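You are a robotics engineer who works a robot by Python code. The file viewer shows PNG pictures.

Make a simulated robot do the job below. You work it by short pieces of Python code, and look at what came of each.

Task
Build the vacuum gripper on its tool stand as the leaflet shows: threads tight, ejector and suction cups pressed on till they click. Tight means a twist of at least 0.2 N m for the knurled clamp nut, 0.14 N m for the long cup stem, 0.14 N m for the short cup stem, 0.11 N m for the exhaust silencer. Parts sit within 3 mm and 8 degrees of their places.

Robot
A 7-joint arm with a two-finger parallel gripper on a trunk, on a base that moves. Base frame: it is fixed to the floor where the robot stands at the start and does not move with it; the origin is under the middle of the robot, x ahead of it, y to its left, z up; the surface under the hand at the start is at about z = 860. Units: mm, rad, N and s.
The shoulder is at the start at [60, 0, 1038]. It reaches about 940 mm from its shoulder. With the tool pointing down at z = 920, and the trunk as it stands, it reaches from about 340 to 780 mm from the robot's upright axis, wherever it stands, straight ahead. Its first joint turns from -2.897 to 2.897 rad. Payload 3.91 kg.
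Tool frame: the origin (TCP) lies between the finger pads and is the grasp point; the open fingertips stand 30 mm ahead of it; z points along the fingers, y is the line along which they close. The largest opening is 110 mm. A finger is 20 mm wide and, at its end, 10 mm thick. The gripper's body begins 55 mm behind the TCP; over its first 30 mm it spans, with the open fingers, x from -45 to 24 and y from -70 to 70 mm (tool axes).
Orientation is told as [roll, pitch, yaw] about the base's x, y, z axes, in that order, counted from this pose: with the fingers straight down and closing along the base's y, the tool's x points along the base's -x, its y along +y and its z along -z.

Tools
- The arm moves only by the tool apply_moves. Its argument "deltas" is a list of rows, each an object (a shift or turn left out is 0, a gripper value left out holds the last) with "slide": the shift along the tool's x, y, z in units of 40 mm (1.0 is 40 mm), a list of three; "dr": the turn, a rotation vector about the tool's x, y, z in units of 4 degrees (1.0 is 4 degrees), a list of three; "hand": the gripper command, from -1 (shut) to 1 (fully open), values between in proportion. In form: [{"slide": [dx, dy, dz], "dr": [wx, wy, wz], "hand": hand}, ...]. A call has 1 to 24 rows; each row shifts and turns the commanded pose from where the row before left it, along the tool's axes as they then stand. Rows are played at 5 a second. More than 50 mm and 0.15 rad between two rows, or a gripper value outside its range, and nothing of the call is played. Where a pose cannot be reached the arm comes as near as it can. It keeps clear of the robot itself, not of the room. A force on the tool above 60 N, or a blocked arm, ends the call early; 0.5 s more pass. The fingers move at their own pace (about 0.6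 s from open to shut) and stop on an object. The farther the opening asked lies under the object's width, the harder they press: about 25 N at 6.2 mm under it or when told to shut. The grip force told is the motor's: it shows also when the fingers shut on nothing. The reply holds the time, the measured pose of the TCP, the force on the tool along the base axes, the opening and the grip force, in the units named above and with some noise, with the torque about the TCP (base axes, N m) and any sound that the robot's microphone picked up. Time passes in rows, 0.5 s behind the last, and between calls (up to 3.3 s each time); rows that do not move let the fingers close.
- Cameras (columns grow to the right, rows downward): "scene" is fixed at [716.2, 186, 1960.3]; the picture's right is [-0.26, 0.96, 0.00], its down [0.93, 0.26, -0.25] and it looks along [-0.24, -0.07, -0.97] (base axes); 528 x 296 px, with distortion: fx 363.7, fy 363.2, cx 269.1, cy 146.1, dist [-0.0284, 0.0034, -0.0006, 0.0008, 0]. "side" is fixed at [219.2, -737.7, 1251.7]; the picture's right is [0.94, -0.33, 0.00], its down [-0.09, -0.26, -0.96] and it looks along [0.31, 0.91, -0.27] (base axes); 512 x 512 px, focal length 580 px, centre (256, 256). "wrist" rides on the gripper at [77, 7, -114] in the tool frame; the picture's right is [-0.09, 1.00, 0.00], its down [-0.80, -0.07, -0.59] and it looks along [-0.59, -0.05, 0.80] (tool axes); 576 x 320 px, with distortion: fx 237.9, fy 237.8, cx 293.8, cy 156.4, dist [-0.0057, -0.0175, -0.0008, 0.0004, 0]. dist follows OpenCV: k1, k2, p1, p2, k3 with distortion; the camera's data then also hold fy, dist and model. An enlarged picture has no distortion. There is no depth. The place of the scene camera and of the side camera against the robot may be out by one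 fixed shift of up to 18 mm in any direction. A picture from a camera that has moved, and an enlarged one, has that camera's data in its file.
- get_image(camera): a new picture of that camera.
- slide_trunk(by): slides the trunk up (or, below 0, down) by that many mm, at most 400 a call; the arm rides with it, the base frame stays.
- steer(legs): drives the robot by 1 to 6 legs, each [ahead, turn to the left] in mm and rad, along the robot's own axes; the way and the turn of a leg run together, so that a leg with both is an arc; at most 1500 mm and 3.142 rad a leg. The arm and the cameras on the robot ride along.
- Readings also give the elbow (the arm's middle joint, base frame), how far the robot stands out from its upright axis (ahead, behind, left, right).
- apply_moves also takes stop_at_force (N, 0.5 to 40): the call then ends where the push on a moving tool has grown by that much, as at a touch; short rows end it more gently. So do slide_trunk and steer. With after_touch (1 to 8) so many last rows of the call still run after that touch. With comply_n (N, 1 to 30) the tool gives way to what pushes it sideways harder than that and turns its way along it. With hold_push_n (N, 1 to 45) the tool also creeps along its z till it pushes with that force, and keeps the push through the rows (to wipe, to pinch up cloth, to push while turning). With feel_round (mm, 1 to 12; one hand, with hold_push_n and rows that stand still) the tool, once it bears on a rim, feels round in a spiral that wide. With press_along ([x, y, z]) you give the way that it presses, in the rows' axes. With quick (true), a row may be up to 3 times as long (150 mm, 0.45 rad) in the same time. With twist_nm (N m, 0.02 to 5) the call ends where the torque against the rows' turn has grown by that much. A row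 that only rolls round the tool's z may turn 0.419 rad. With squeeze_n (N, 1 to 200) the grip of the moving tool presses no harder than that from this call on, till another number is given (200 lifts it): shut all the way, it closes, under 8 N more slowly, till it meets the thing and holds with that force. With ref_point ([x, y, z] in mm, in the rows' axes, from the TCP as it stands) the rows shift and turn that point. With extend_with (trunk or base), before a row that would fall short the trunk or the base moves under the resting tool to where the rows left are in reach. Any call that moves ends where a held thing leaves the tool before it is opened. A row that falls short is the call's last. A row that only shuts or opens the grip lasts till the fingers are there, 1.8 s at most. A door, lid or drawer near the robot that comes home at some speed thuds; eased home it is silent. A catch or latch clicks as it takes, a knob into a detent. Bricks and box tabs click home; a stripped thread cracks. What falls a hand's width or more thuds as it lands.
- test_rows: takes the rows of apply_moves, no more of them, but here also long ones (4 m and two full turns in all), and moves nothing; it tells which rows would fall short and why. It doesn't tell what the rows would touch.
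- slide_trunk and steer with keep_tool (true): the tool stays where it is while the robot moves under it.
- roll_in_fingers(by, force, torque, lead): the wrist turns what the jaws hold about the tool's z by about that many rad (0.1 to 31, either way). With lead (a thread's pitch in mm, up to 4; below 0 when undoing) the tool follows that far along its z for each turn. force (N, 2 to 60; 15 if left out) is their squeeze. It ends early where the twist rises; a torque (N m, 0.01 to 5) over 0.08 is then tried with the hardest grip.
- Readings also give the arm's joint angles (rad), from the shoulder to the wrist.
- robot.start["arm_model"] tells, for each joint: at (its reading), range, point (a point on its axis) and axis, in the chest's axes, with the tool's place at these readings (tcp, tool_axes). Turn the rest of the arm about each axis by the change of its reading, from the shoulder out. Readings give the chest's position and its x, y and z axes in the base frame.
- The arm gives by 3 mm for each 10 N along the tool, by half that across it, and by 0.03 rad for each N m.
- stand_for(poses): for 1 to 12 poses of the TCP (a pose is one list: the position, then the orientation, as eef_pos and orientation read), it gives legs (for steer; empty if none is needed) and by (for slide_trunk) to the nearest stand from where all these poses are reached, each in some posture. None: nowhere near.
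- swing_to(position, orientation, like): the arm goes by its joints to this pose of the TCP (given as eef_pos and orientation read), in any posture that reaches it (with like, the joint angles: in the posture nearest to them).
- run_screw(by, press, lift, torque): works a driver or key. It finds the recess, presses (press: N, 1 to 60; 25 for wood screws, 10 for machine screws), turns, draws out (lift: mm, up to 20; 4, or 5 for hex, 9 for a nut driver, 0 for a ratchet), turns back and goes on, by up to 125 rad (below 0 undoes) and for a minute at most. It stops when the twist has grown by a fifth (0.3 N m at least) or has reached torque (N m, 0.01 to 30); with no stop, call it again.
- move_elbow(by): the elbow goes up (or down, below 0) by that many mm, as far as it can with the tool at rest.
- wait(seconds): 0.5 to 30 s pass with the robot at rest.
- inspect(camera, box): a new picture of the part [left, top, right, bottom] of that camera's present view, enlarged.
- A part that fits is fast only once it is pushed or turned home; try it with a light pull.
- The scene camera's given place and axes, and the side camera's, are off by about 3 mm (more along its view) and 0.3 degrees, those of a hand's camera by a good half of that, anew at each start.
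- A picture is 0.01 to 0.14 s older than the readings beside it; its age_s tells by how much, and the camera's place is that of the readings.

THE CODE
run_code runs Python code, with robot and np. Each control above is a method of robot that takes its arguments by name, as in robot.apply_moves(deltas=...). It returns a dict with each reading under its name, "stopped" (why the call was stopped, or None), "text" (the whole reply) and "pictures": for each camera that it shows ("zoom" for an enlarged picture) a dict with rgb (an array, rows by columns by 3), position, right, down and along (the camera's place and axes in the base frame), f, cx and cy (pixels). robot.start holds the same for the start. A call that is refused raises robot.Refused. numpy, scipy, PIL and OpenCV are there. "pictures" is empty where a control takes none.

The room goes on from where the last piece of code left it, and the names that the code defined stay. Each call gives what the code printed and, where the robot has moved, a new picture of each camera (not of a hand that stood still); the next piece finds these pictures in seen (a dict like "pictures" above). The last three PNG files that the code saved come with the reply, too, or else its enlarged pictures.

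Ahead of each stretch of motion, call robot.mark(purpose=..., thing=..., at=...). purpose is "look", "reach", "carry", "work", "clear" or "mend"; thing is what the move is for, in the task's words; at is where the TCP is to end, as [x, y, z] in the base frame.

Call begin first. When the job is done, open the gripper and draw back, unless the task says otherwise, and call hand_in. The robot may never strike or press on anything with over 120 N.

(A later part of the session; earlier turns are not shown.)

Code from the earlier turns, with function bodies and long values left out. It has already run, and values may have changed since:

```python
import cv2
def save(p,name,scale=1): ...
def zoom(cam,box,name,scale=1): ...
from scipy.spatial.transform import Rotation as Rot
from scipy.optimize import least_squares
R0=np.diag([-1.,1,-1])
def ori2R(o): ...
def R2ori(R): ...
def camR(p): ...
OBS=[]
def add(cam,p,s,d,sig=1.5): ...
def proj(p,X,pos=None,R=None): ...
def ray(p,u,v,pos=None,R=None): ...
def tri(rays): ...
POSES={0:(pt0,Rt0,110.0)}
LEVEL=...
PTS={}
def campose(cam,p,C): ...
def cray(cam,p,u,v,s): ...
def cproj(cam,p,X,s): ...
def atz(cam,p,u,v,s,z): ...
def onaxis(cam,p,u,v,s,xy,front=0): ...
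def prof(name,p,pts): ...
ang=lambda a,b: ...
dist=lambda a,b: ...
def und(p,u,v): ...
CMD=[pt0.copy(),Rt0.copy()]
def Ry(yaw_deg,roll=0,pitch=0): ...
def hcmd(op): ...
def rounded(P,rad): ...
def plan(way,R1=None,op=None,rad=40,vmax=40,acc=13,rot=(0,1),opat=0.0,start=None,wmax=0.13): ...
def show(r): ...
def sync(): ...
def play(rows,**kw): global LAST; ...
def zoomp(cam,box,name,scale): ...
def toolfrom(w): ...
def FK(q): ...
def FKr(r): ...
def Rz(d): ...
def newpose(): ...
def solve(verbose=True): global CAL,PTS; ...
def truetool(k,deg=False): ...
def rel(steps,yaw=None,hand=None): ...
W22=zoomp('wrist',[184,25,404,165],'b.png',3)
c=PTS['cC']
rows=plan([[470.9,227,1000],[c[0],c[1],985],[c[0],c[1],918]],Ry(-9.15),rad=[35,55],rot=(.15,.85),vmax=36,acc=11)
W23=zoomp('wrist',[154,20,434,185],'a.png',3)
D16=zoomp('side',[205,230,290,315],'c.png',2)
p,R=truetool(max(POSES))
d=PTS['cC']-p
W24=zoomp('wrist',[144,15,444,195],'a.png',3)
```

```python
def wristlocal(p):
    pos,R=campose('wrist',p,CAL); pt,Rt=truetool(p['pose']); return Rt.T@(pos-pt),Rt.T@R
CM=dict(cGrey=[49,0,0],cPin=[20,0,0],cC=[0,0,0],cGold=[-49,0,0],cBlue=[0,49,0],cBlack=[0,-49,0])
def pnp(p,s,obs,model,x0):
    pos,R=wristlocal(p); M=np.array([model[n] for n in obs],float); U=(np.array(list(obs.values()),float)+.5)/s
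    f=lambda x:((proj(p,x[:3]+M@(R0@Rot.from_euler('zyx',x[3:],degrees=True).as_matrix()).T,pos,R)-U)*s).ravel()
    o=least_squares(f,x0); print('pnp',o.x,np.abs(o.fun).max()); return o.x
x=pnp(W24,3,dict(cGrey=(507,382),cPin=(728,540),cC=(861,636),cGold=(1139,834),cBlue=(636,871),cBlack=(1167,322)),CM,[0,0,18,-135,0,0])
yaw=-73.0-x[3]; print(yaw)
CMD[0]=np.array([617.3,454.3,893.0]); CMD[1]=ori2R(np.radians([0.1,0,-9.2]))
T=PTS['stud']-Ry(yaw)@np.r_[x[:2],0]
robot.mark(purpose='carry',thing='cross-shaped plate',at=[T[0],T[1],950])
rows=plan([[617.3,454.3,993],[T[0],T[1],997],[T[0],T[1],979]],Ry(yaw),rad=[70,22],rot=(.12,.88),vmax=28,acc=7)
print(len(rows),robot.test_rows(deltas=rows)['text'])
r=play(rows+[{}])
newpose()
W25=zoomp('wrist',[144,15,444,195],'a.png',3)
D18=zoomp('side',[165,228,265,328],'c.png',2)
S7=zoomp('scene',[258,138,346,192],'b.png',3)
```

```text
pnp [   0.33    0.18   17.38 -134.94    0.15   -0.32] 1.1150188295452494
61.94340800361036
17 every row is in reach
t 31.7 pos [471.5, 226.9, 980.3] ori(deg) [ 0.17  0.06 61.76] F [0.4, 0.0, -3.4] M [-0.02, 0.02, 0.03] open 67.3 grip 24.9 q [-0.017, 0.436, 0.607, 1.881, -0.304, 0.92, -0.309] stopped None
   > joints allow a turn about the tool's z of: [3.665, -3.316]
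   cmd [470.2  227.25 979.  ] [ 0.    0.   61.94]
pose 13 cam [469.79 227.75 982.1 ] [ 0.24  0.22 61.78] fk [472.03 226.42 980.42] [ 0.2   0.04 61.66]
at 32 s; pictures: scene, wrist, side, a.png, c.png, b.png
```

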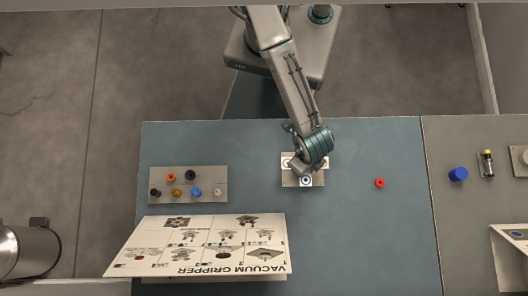

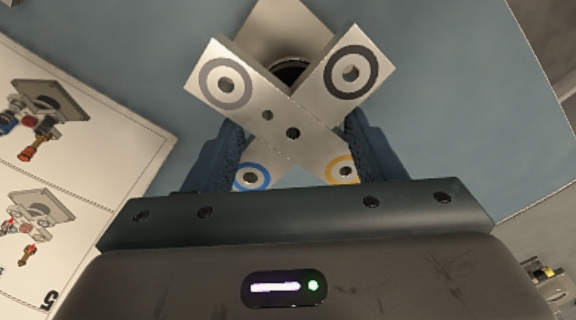

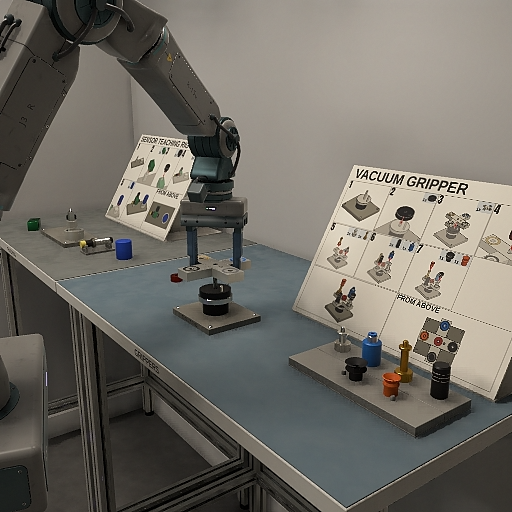

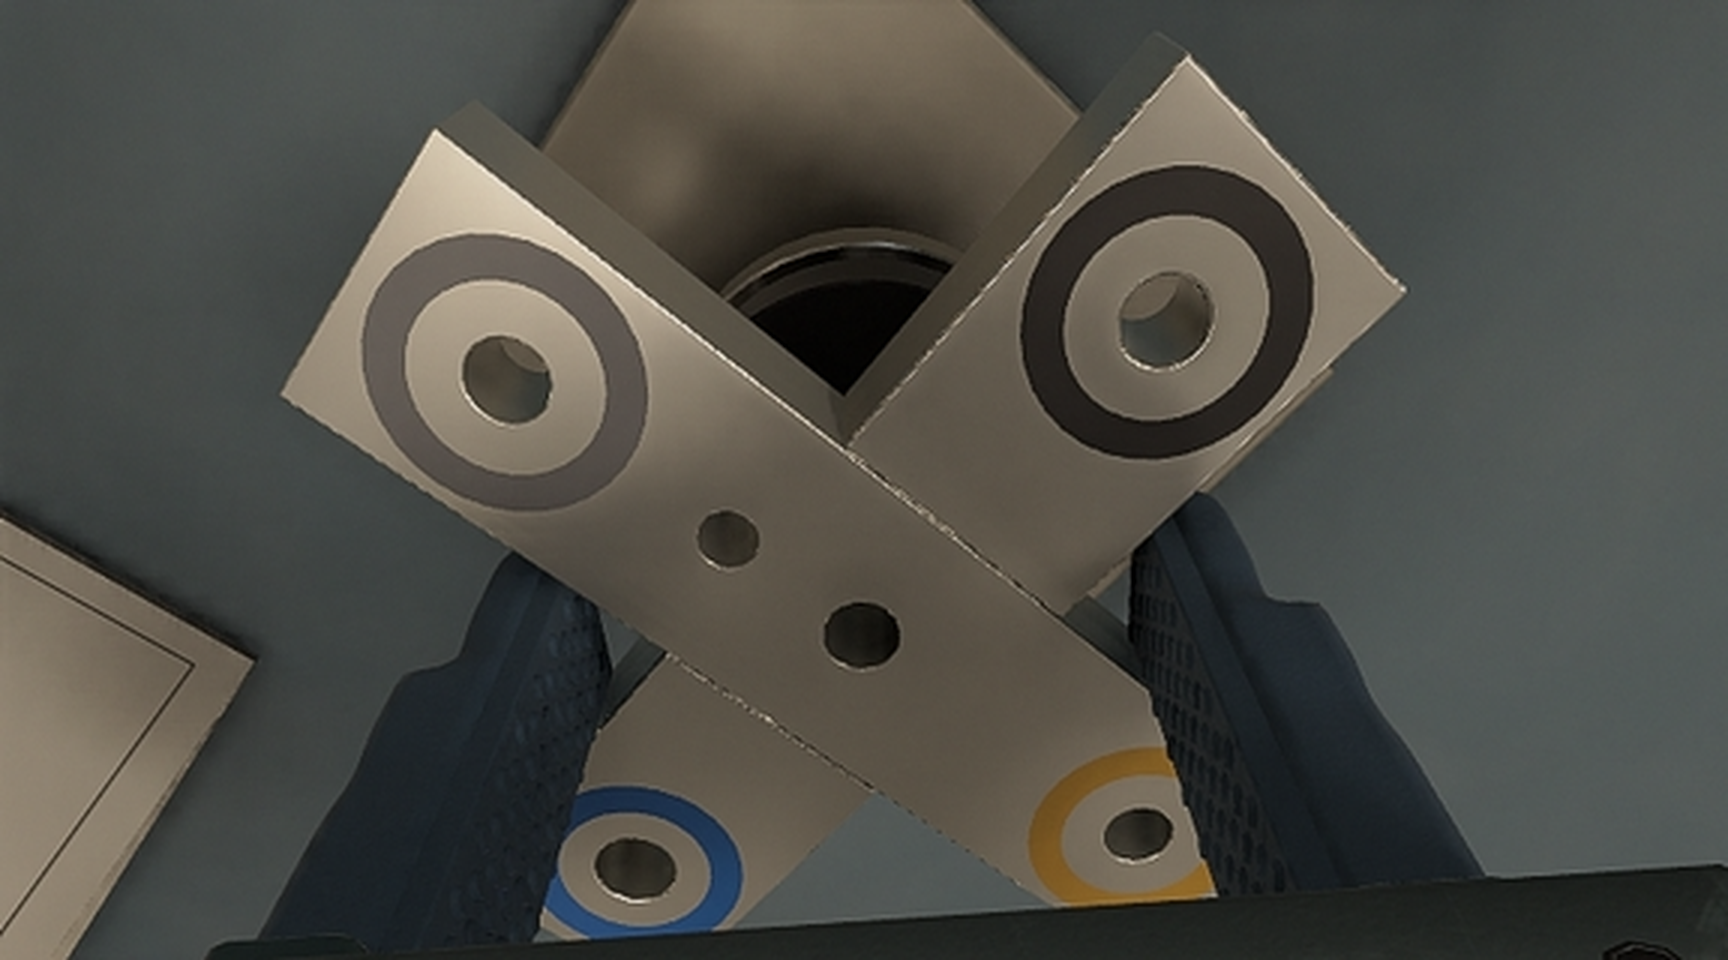

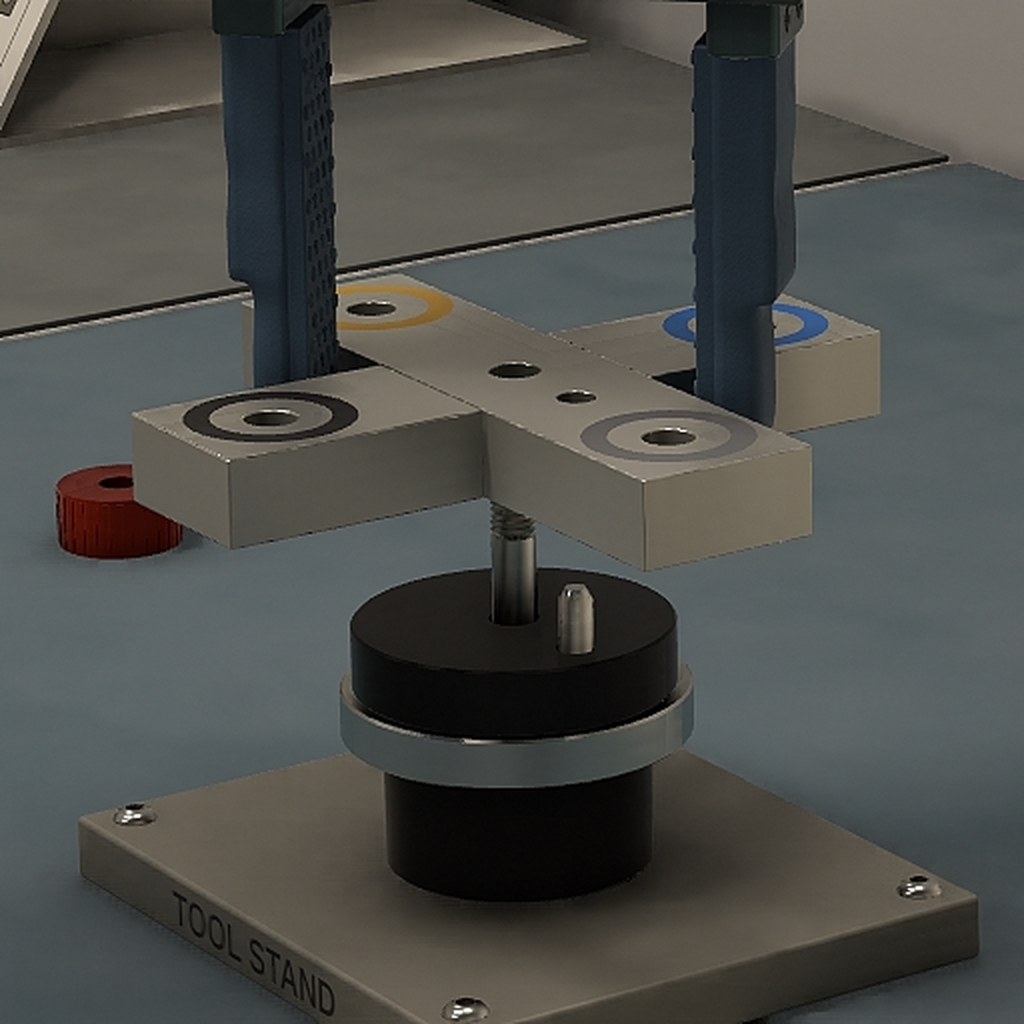

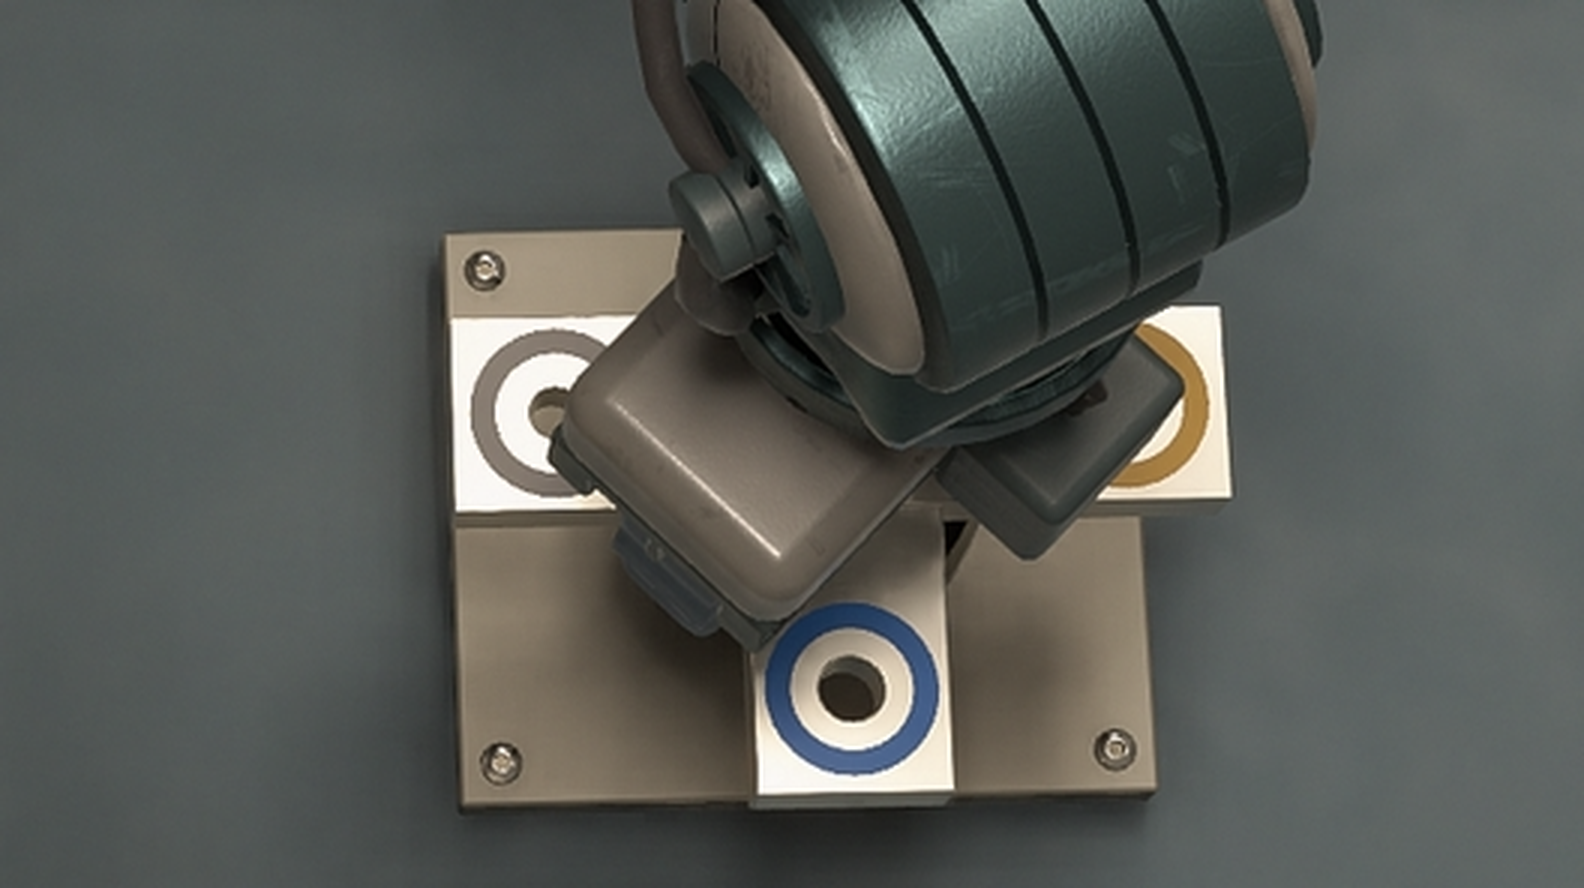

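```python
a0=ang('cGold','cGrey'); c0=np.mean([PTS[n] for n in ('cGrey','cGold','cBlue','cBlack','cC')],0)
CMF={n:Rz(-a0)@(PTS[n]-c0) for n in LEVEL[0]+LEVEL[1]}
print(CMF)
def rigid(views,x0):
    def f(x):
        Q=Rot.from_euler('zyx',x[3:],degrees=True).as_matrix()
        return np.concatenate([(cproj(cam,p,x[:3]+np.array([CMF[n] for n in ob])@Q.T,s)-np.array(list(ob.values()))).ravel() for cam,p,s,ob in views])
    o=least_squares(f,x0); print('rigid',o.x,np.abs(o.fun).max()); return o.x
x=rigid([('side',D18,2,dict(cGrey=(668,436),cPin=(575,396),cC=(515,370),cGold=(372,308),cBlack=(270,417),k1=(812,447),k2=(644,482),k3=(229,461),k4=(133,413),k8=(880,330))),
 ('scene',S7,3,dict(cBlue=(851.5,688.5),k1=(456,512),k2=(451,319),k5=(1220,307),k6=(1231,497),k7=(955,788),k8=(758,793)))],[470,227,963,-73,0,0])
print(PTS['stud']-x[:3], cproj('scene',S7,PTS['stD'],3),cproj('scene',S7,PTS['stC'],3))
```

```text
{'cGrey': array([49.01, -0.02,  0.01]), 'cPin': array([20.03,  0.05, -0.  ]), 'cC': array([ 0.01,  0.04, -0.  ]), 'cGold': array([-48.96,  -0.02,  -0.01]), 'cBlue': array([-0.03, 48.97,  0.  ]), 'cBlack': array([ -0.04, -48.97,  -0.  ]), 'k1': array([66.66, 16.75, -0.06]), 'k2': array([ 66.81, -16.78,  -0.07]), 'k3': array([ 16.73, -66.7 ,  -0.08]), 'k4': array([-16.61, -66.7 ,  -0.08]), 'k5': array([-66.42, -16.13,  -0.01]), 'k6': array([-66.77,  16.78,  -0.08]), 'k7': array([-16.81,  66.68,  -0.08]), 'k8': array([16.56, 66.57, -0.09])}
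rigid [470.68 226.31 962.89 -73.19   0.23   0.2 ] 2.613729584737939
[ -0.79   0.73 -21.75] [461.84 803.82] [1156.32  787.47]
at 32 s; pictures: none, as the robot has not moved
```

```python
steps=[[-.5,.45,-2],[-.2,.2,-2]]+[[0,0,-1.5]]*2+[[0,0,-2]]*2+[[0,0,-1.2]]
r=play(rel(steps,yaw=[.2]),stop_at_force=5)
newpose()
D19=zoomp('side',[165,228,265,328],'c.png',2)
S8=zoomp('scene',[258,138,346,192],'b.png',3)
```

```text
t 33.4 pos [469.3, 226.8, 966.8] ori(deg) [ 0.29  0.23 62.34] F [0.9, -0.7, -3.9] M [-0.04, -0.01, 0.0] open 67.3 grip 25.1 q [-0.028, 0.456, 0.599, 1.897, -0.321, 0.89, -0.302] stopped None
   > joints allow a turn about the tool's z of: [4.538, -3.316]
   cmd [469.5 227.9 966.8] [ 0.    0.   62.14]
pose 14 cam [470.34 228.39 967.78] [ 0.31  0.23 62.31] fk [470.3  227.59 966.8 ] [ 0.29  0.14 62.3 ]
at 33 s; pictures: scene, wrist, side, c.png, b.png
```

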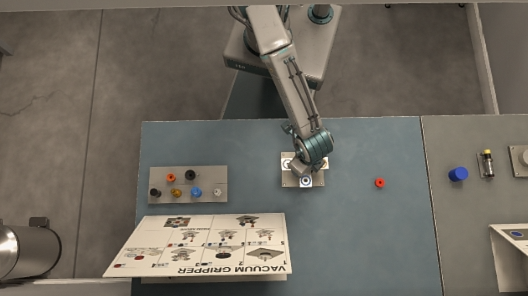

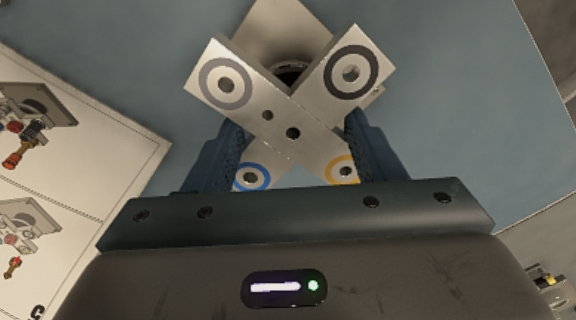

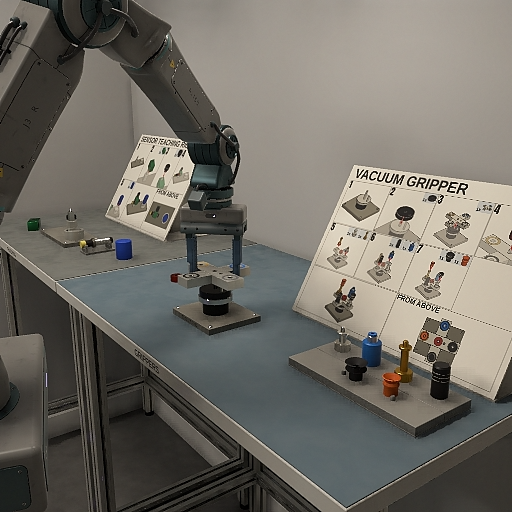

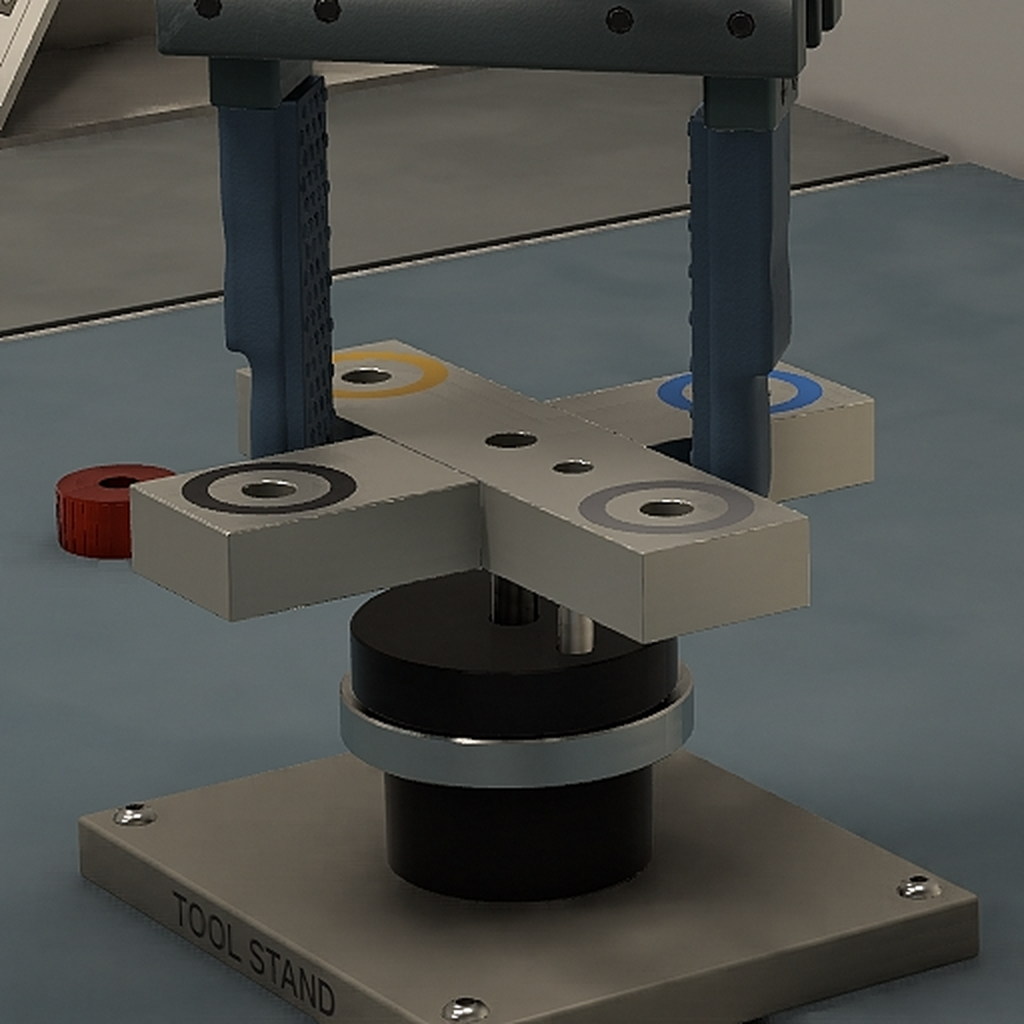

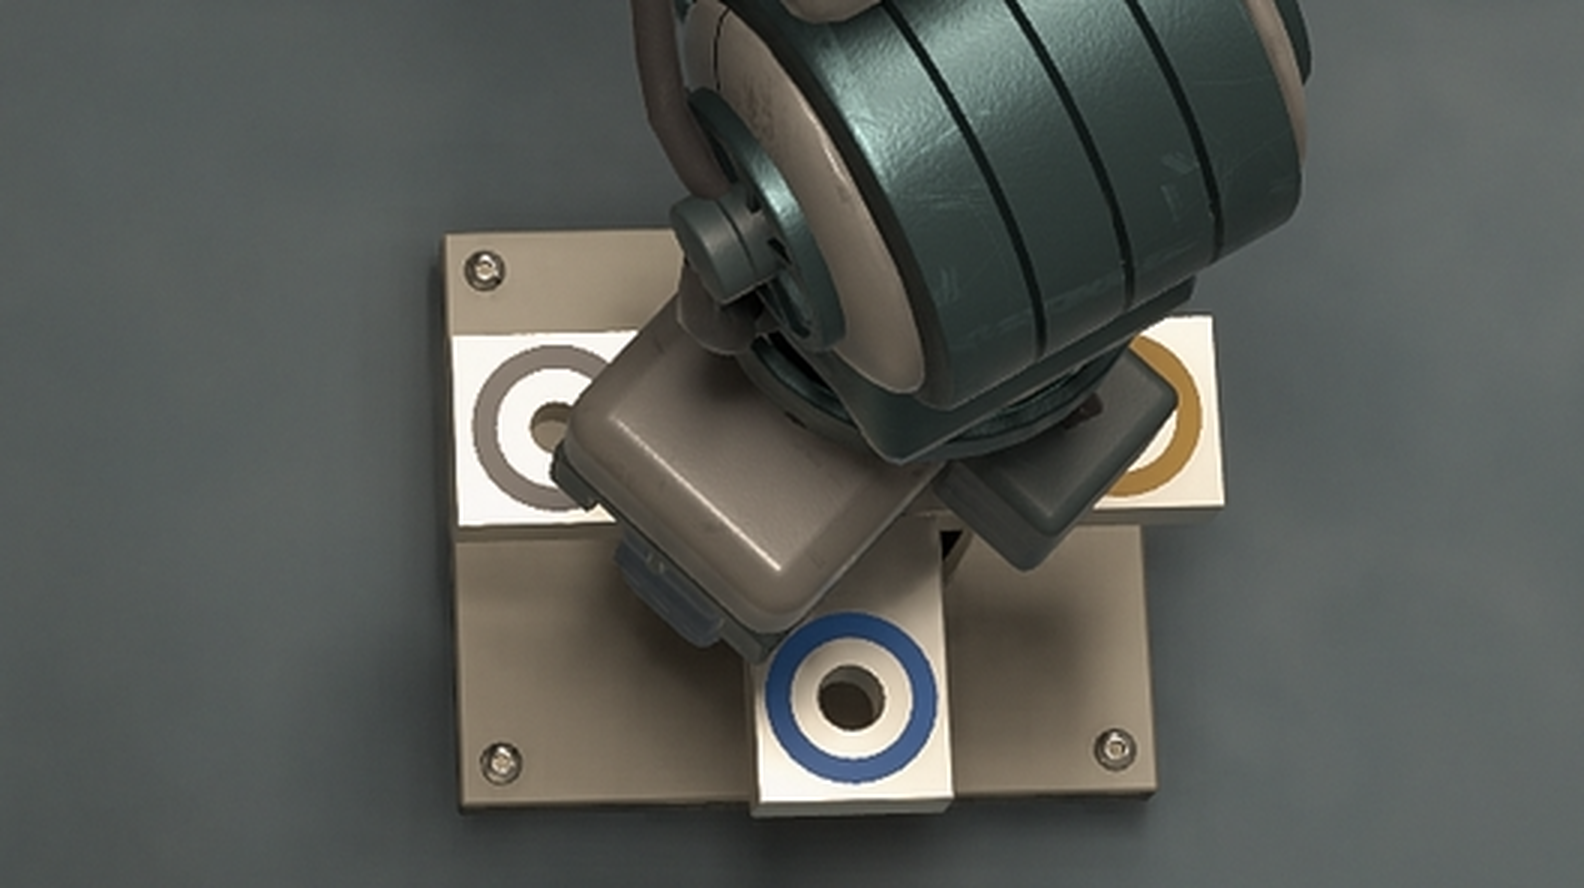

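```python
CMF['k5']=np.array([-66.7,-16.75,-.07])
x=rigid([('side',D19,2,dict(cGrey=(666,507),cPin=(573,466),cC=(511,439),cGold=(366,375),cBlack=(268,488),k1=(809,517),k2=(643,552),k3=(229,532),k4=(130,484),k8=(874,398))),
 ('scene',S8,3,dict(cBlue=(851,698),k1=(459,526),k2=(452,336),k5=(1211,316),k6=(1224,504),k7=(954,795),k8=(759,802)))],[470,227,950,-73,0,0])
d=PTS['stud']-x[:3]; print(d)
assert np.linalg.norm(d[:2])<.8
steps=[[d[0]*.8,d[1]*.8,-.6]]+[[0,0,-1.4]]*6+[[0,0,-2.5]]*2+[[0,0,-1.5],[0,0,-1],[0,0,-1],[0,0,-.8],[0,0,-.5]]
print(np.sum(steps,0))
r=play(rel(steps,yaw=[-.2]),stop_at_force=7)
newpose()
D20=zoomp('side',[165,228,265,328],'c.png',2)
```

```text
rigid [469.91 226.9  950.09 -72.68   0.38  -0.05] 2.5387910530678255
[-0.02  0.14 -8.95]
[ -0.02   0.11 -18.8 ]
t 35.0 pos [469.5, 226.7, 965.8] ori(deg) [ 0.29  0.23 62.34] F [0.1, -0.1, -3.3] M [0.0, 0.01, 0.01] open 67.3 grip 24.8 q [-0.03, 0.456, 0.597, 1.899, -0.321, 0.887, -0.3] stopped stopped in row 5: the force on the tool changed by as much as was asked; the commanded pose now lies on the row's line, as far along as the tool got
   > joints allow a turn about the tool's z of: [4.538, -3.316]
   > stopped in row 5: the force on the tool changed by as much as was asked; the commanded pose now lies on the row's line, as far along as the tool got
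   cmd [469.48 228.02 948.  ] [ 0.    0.   61.94]
pose 15 cam [469.71 227.92 966.1 ] [ 0.28  0.21 62.23] fk [469.85 227.73 966.  ] [ 0.26  0.12 62.23]
at 35 s; pictures: scene, wrist, side, c.png
```

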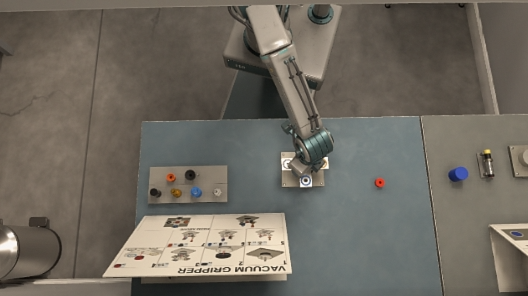

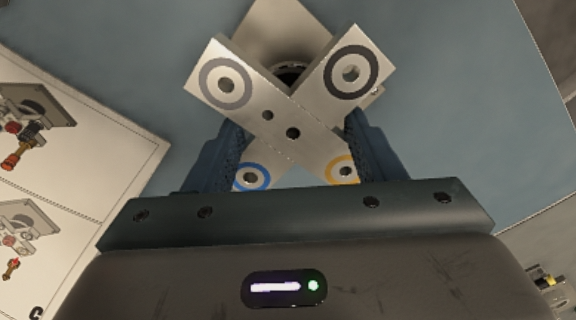

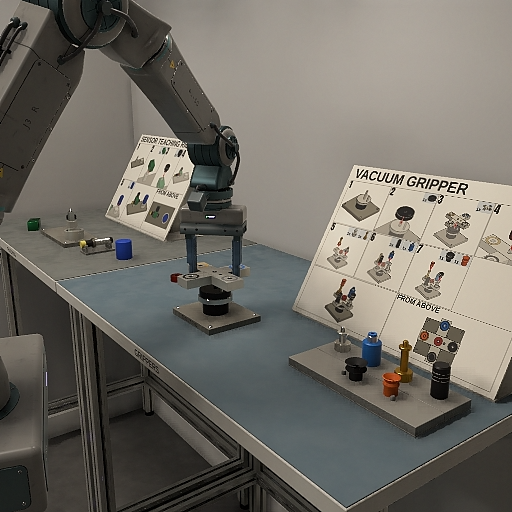

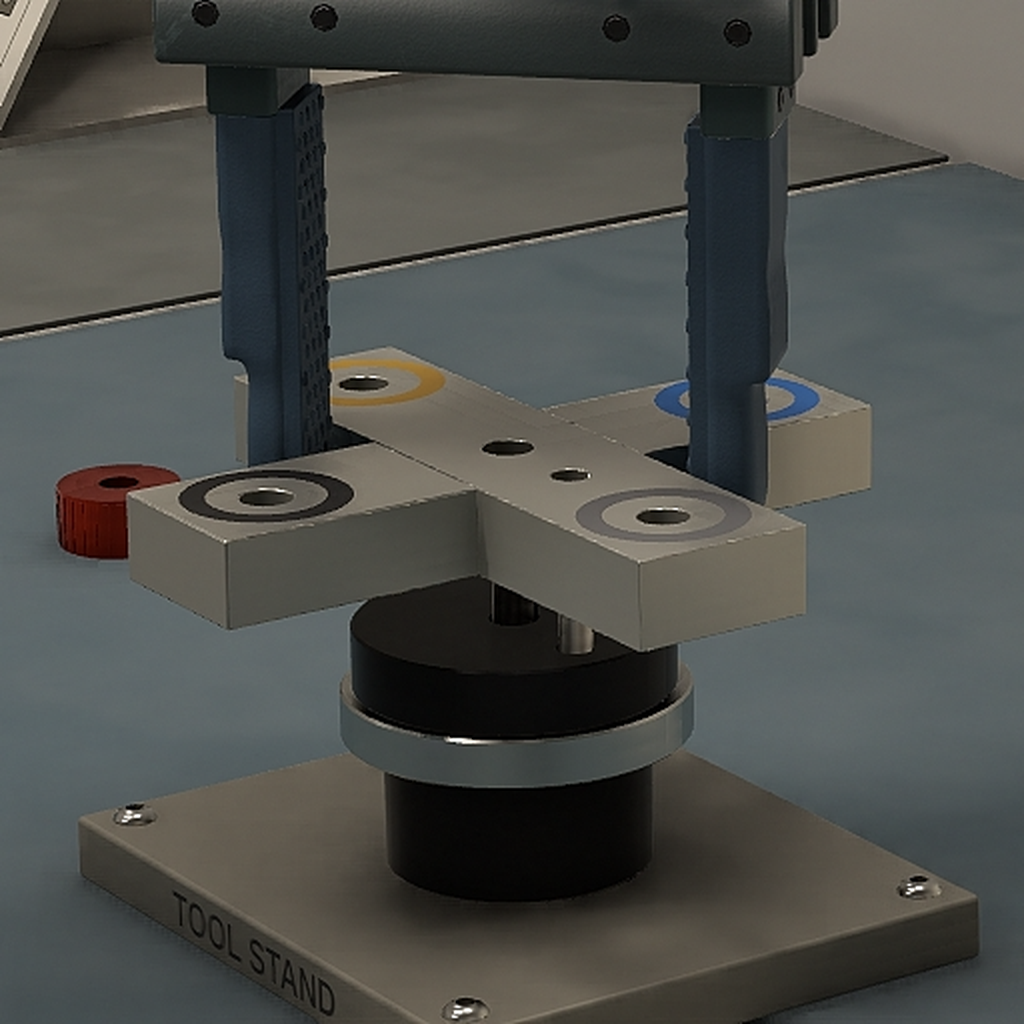

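```python
S9=zoomp('scene',[258,138,346,192],None,3)
def gray(p): return cv2.cvtColor(np.asarray(p['rgb']).astype(np.uint8),cv2.COLOR_RGB2GRAY)
def track(pa,pb,uv,s,h=14,sr=25):
    A=cv2.resize(gray(pa),None,fx=s,fy=s,interpolation=cv2.INTER_CUBIC); B=cv2.resize(gray(pb),None,fx=s,fy=s,interpolation=cv2.INTER_CUBIC)
    u,v=int(round(uv[0])),int(round(uv[1])); h=h*s
    m=cv2.matchTemplate(B[v-h-sr:v+h+sr+1,u-h-sr:u+h+sr+1],A[v-h:v+h+1,u-h:u+h+1],cv2.TM_CCOEFF_NORMED)
    j,i=np.unravel_index(m.argmax(),m.shape); q=lambda a,b,c:.5*(a-c)/(a-2*b+c)
    return np.array([i-sr+q(*m[j,i-1:i+2]),j-sr+q(*m[j-1:j+2,i])]),m.max()
ds,_=track(S8,S9,(851,720),3,20); dd,_=track(D19,D20,(268,488),2,14); print(ds,dd)
X0=x[:3]
o=least_squares(lambda e:np.r_[cproj('scene',S8,X0+e,3)-cproj('scene',S8,X0,3)-ds,cproj('side',D19,X0+e,2)-cproj('side',D19,X0,2)-dd],np.zeros(3)); print(o.x,o.fun,PTS['stud']-X0-o.x)
print(cproj('side',D20,np.r_[PTS['stud'][:2],948.6],2),cproj('side',D20,np.r_[PTS['stud'][:2],920],2))
```

```text
[ 1.29 -1.13] [-2.7   7.87]
[-0.53  0.21 -1.44] [-0.2   0.3  -0.35 -0.08] [ 0.51 -0.06 -7.51]
[510.29 446.74] [513.88 600.75]
at 35 s; pictures: 124_zoom.png
```

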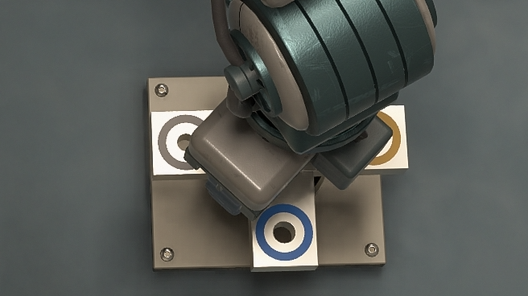

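```python
CMD[0]=np.array([469.7,227.4,966.0]); CMD[1]=ori2R(np.radians([0.28,0.19,62.2]))
steps=[[.55,0,.2],[0,0,0]]+[[0,0,-1.4]]*5+[[0,0,-2.5]]*2+[[0,0,-1.5],[0,0,-1.5],[0,0,-1],[0,0,-.8],[0,0,-.5]]
print(np.sum(steps,0))
r=play(rel(steps),stop_at_force=7)
newpose()
D21=zoomp('side',[165,228,265,328],'c.png',2)
W26=zoomp('wrist',[144,15,444,195],'a.png',3)
```

```text
[  0.55   0.   -17.1 ]
t 38.0 pos [469.7, 227.6, 950.2] ori(deg) [ 0.17  0.23 62.22] F [-0.8, -0.6, 0.2] M [0.05, -0.05, 0.0] open 67.3 grip 24.8 q [-0.044, 0.482, 0.581, 1.911, -0.344, 0.85, -0.283] stopped None
   > joints allow a turn about the tool's z of: [4.538, -3.316]
   cmd [470.25 227.4  948.9 ] [ 0.28  0.19 62.2 ]
pose 16 cam [468.93 227.83 951.62] [ 0.13  0.14 62.24] fk [470.92 227.84 950.64] [ 0.09  0.05 62.26]
at 38 s; pictures: scene, wrist, side, c.png, a.png
```

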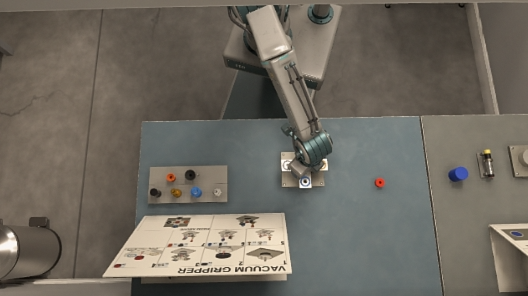

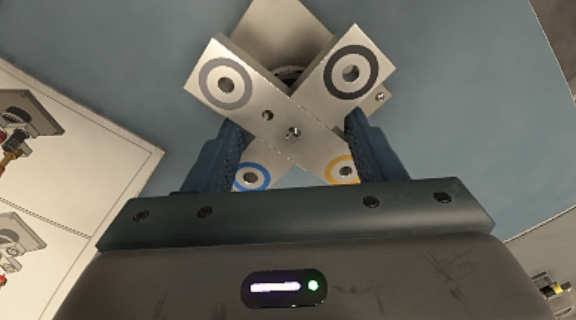

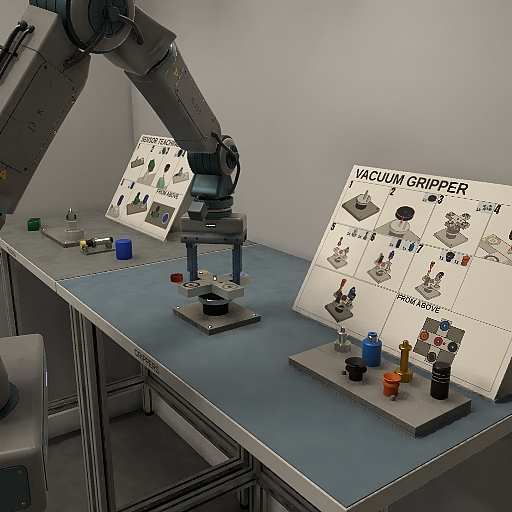

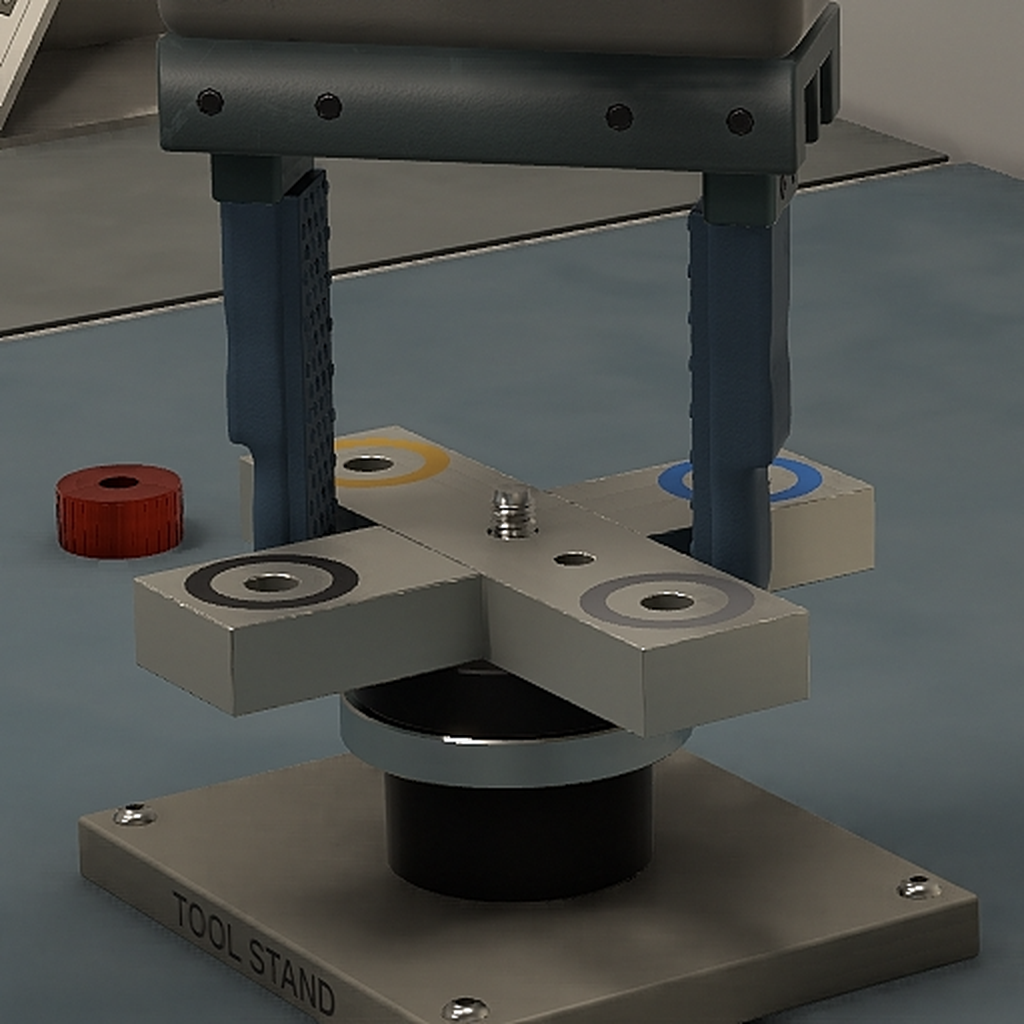

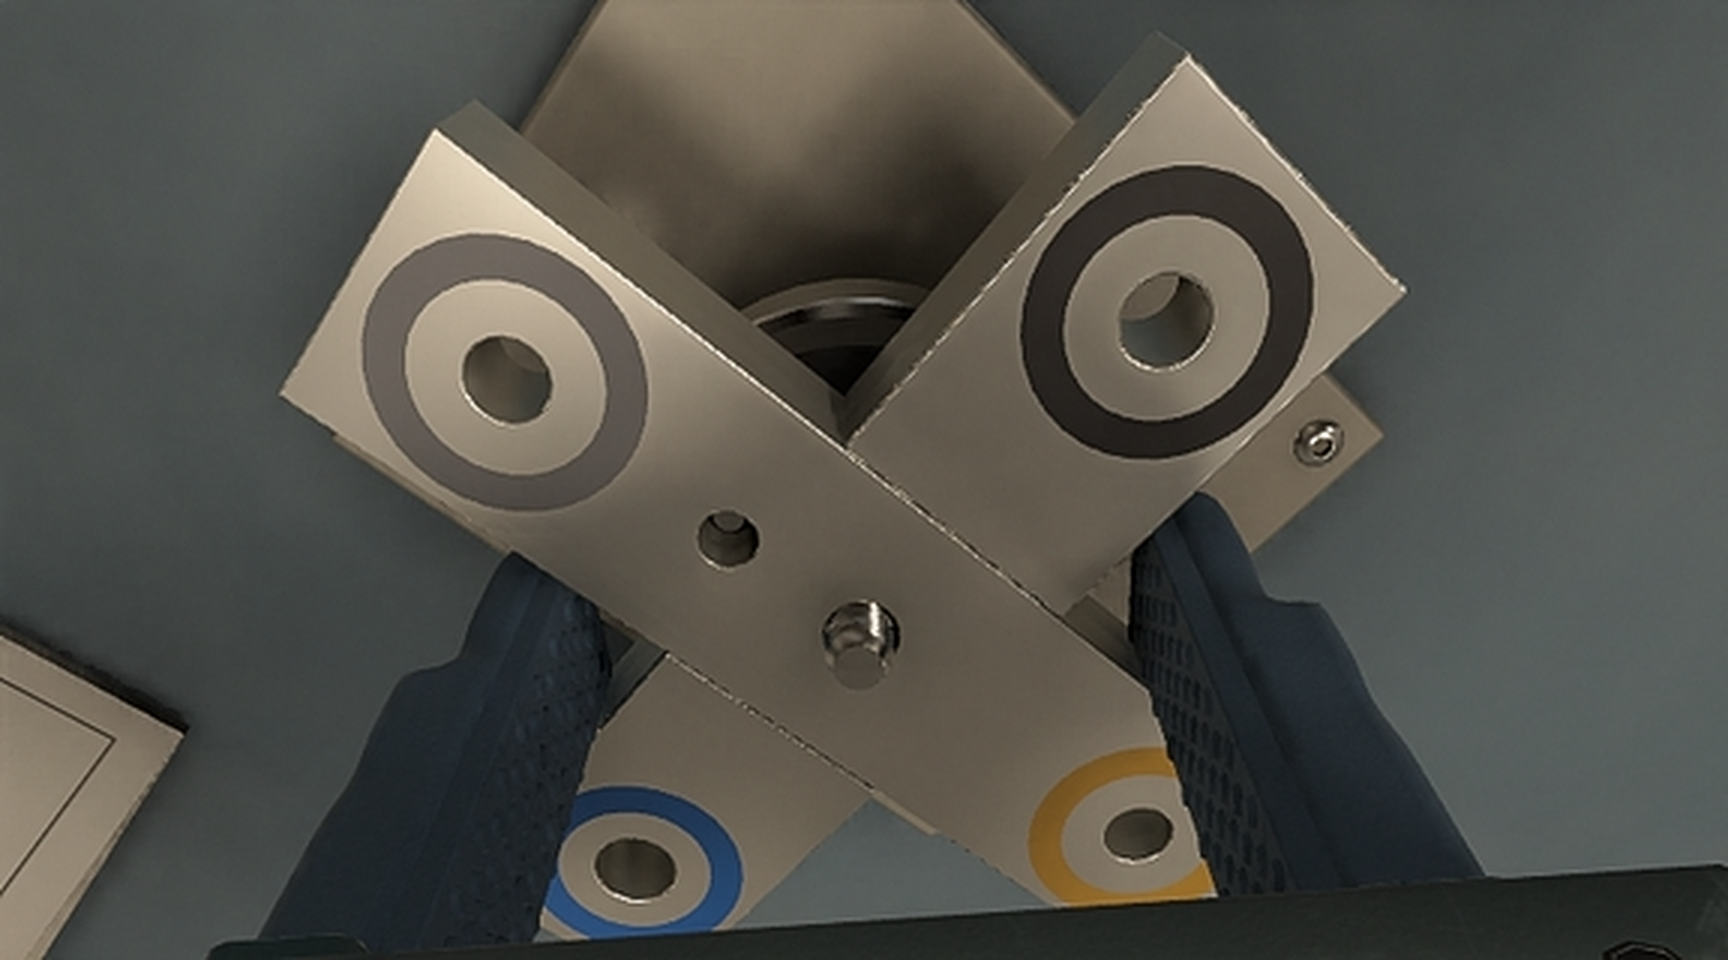

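```python
CMD[0]=np.array([470.1,227.5,949.7]); CMD[1]=ori2R(np.radians([0.15,0.15,62.22]))
robot.mark(purpose='clear',thing='cross-shaped plate',at=[470.1,227.5,990])
r=play([dict(hand=hcmd(78))])
c=PTS['nut']
rows=plan([[470.1,227.5,1003],[c[0],c[1],995],[c[0],c[1],915]],Ry(15),op=44,opat=.3,rad=[28,60],rot=(.15,.85),vmax=36,acc=11)
robot.mark(purpose='reach',thing='knurled clamp nut',at=[c[0],c[1],892.5])
r=play(rows+[{}])
newpose()
W27=zoomp('wrist',[222,70,366,150],'a.png',2)
S10=zoomp('scene',[258,138,346,192],'b.png',3)
D22=zoomp('side',[172,245,257,330],'c.png',2)
print(cproj('wrist',W27,PTS['nut'],2))
```

```text
t 38.5 pos [470.2, 227.3, 949.1] ori(deg) [ 0.17  0.11 62.34] F [0.2, 0.6, -0.8] M [-0.02, 0.01, 0.0] open 78.4 grip 0.1 q [-0.045, 0.483, 0.579, 1.913, -0.346, 0.846, -0.281] stopped None
   > mean force: [-0.67, -0.15, -0.05]
   > joints allow a turn about the tool's z of: [4.538, -3.316]
   cmd [470.1 227.5 949.7] [ 0.15  0.15 62.22]
t 41.8 pos [447.9, 466.2, 914.7] ori(deg) [ 0.17 -0.34 14.84] F [-0.4, 0.8, 0.2] M [-0.04, 0.01, -0.01] open 44.5 grip 0.0 q [-0.658, 0.803, 0.358, 1.388, -0.305, 0.998, 0.82] stopped None
   > joints allow a turn about the tool's z of: [2.967, -4.189]
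   cmd [446.4  465.89 915.  ] [ 0.  0. 15.]
pose 17 cam [446.94 467.37 915.07] [ 0.25 -0.28 14.92] fk [448.06 466.67 914.23] [ 0.21 -0.33 14.86]
[554.27 363.08]
at 42 s; pictures: scene, wrist, side, a.png, b.png, c.png
```

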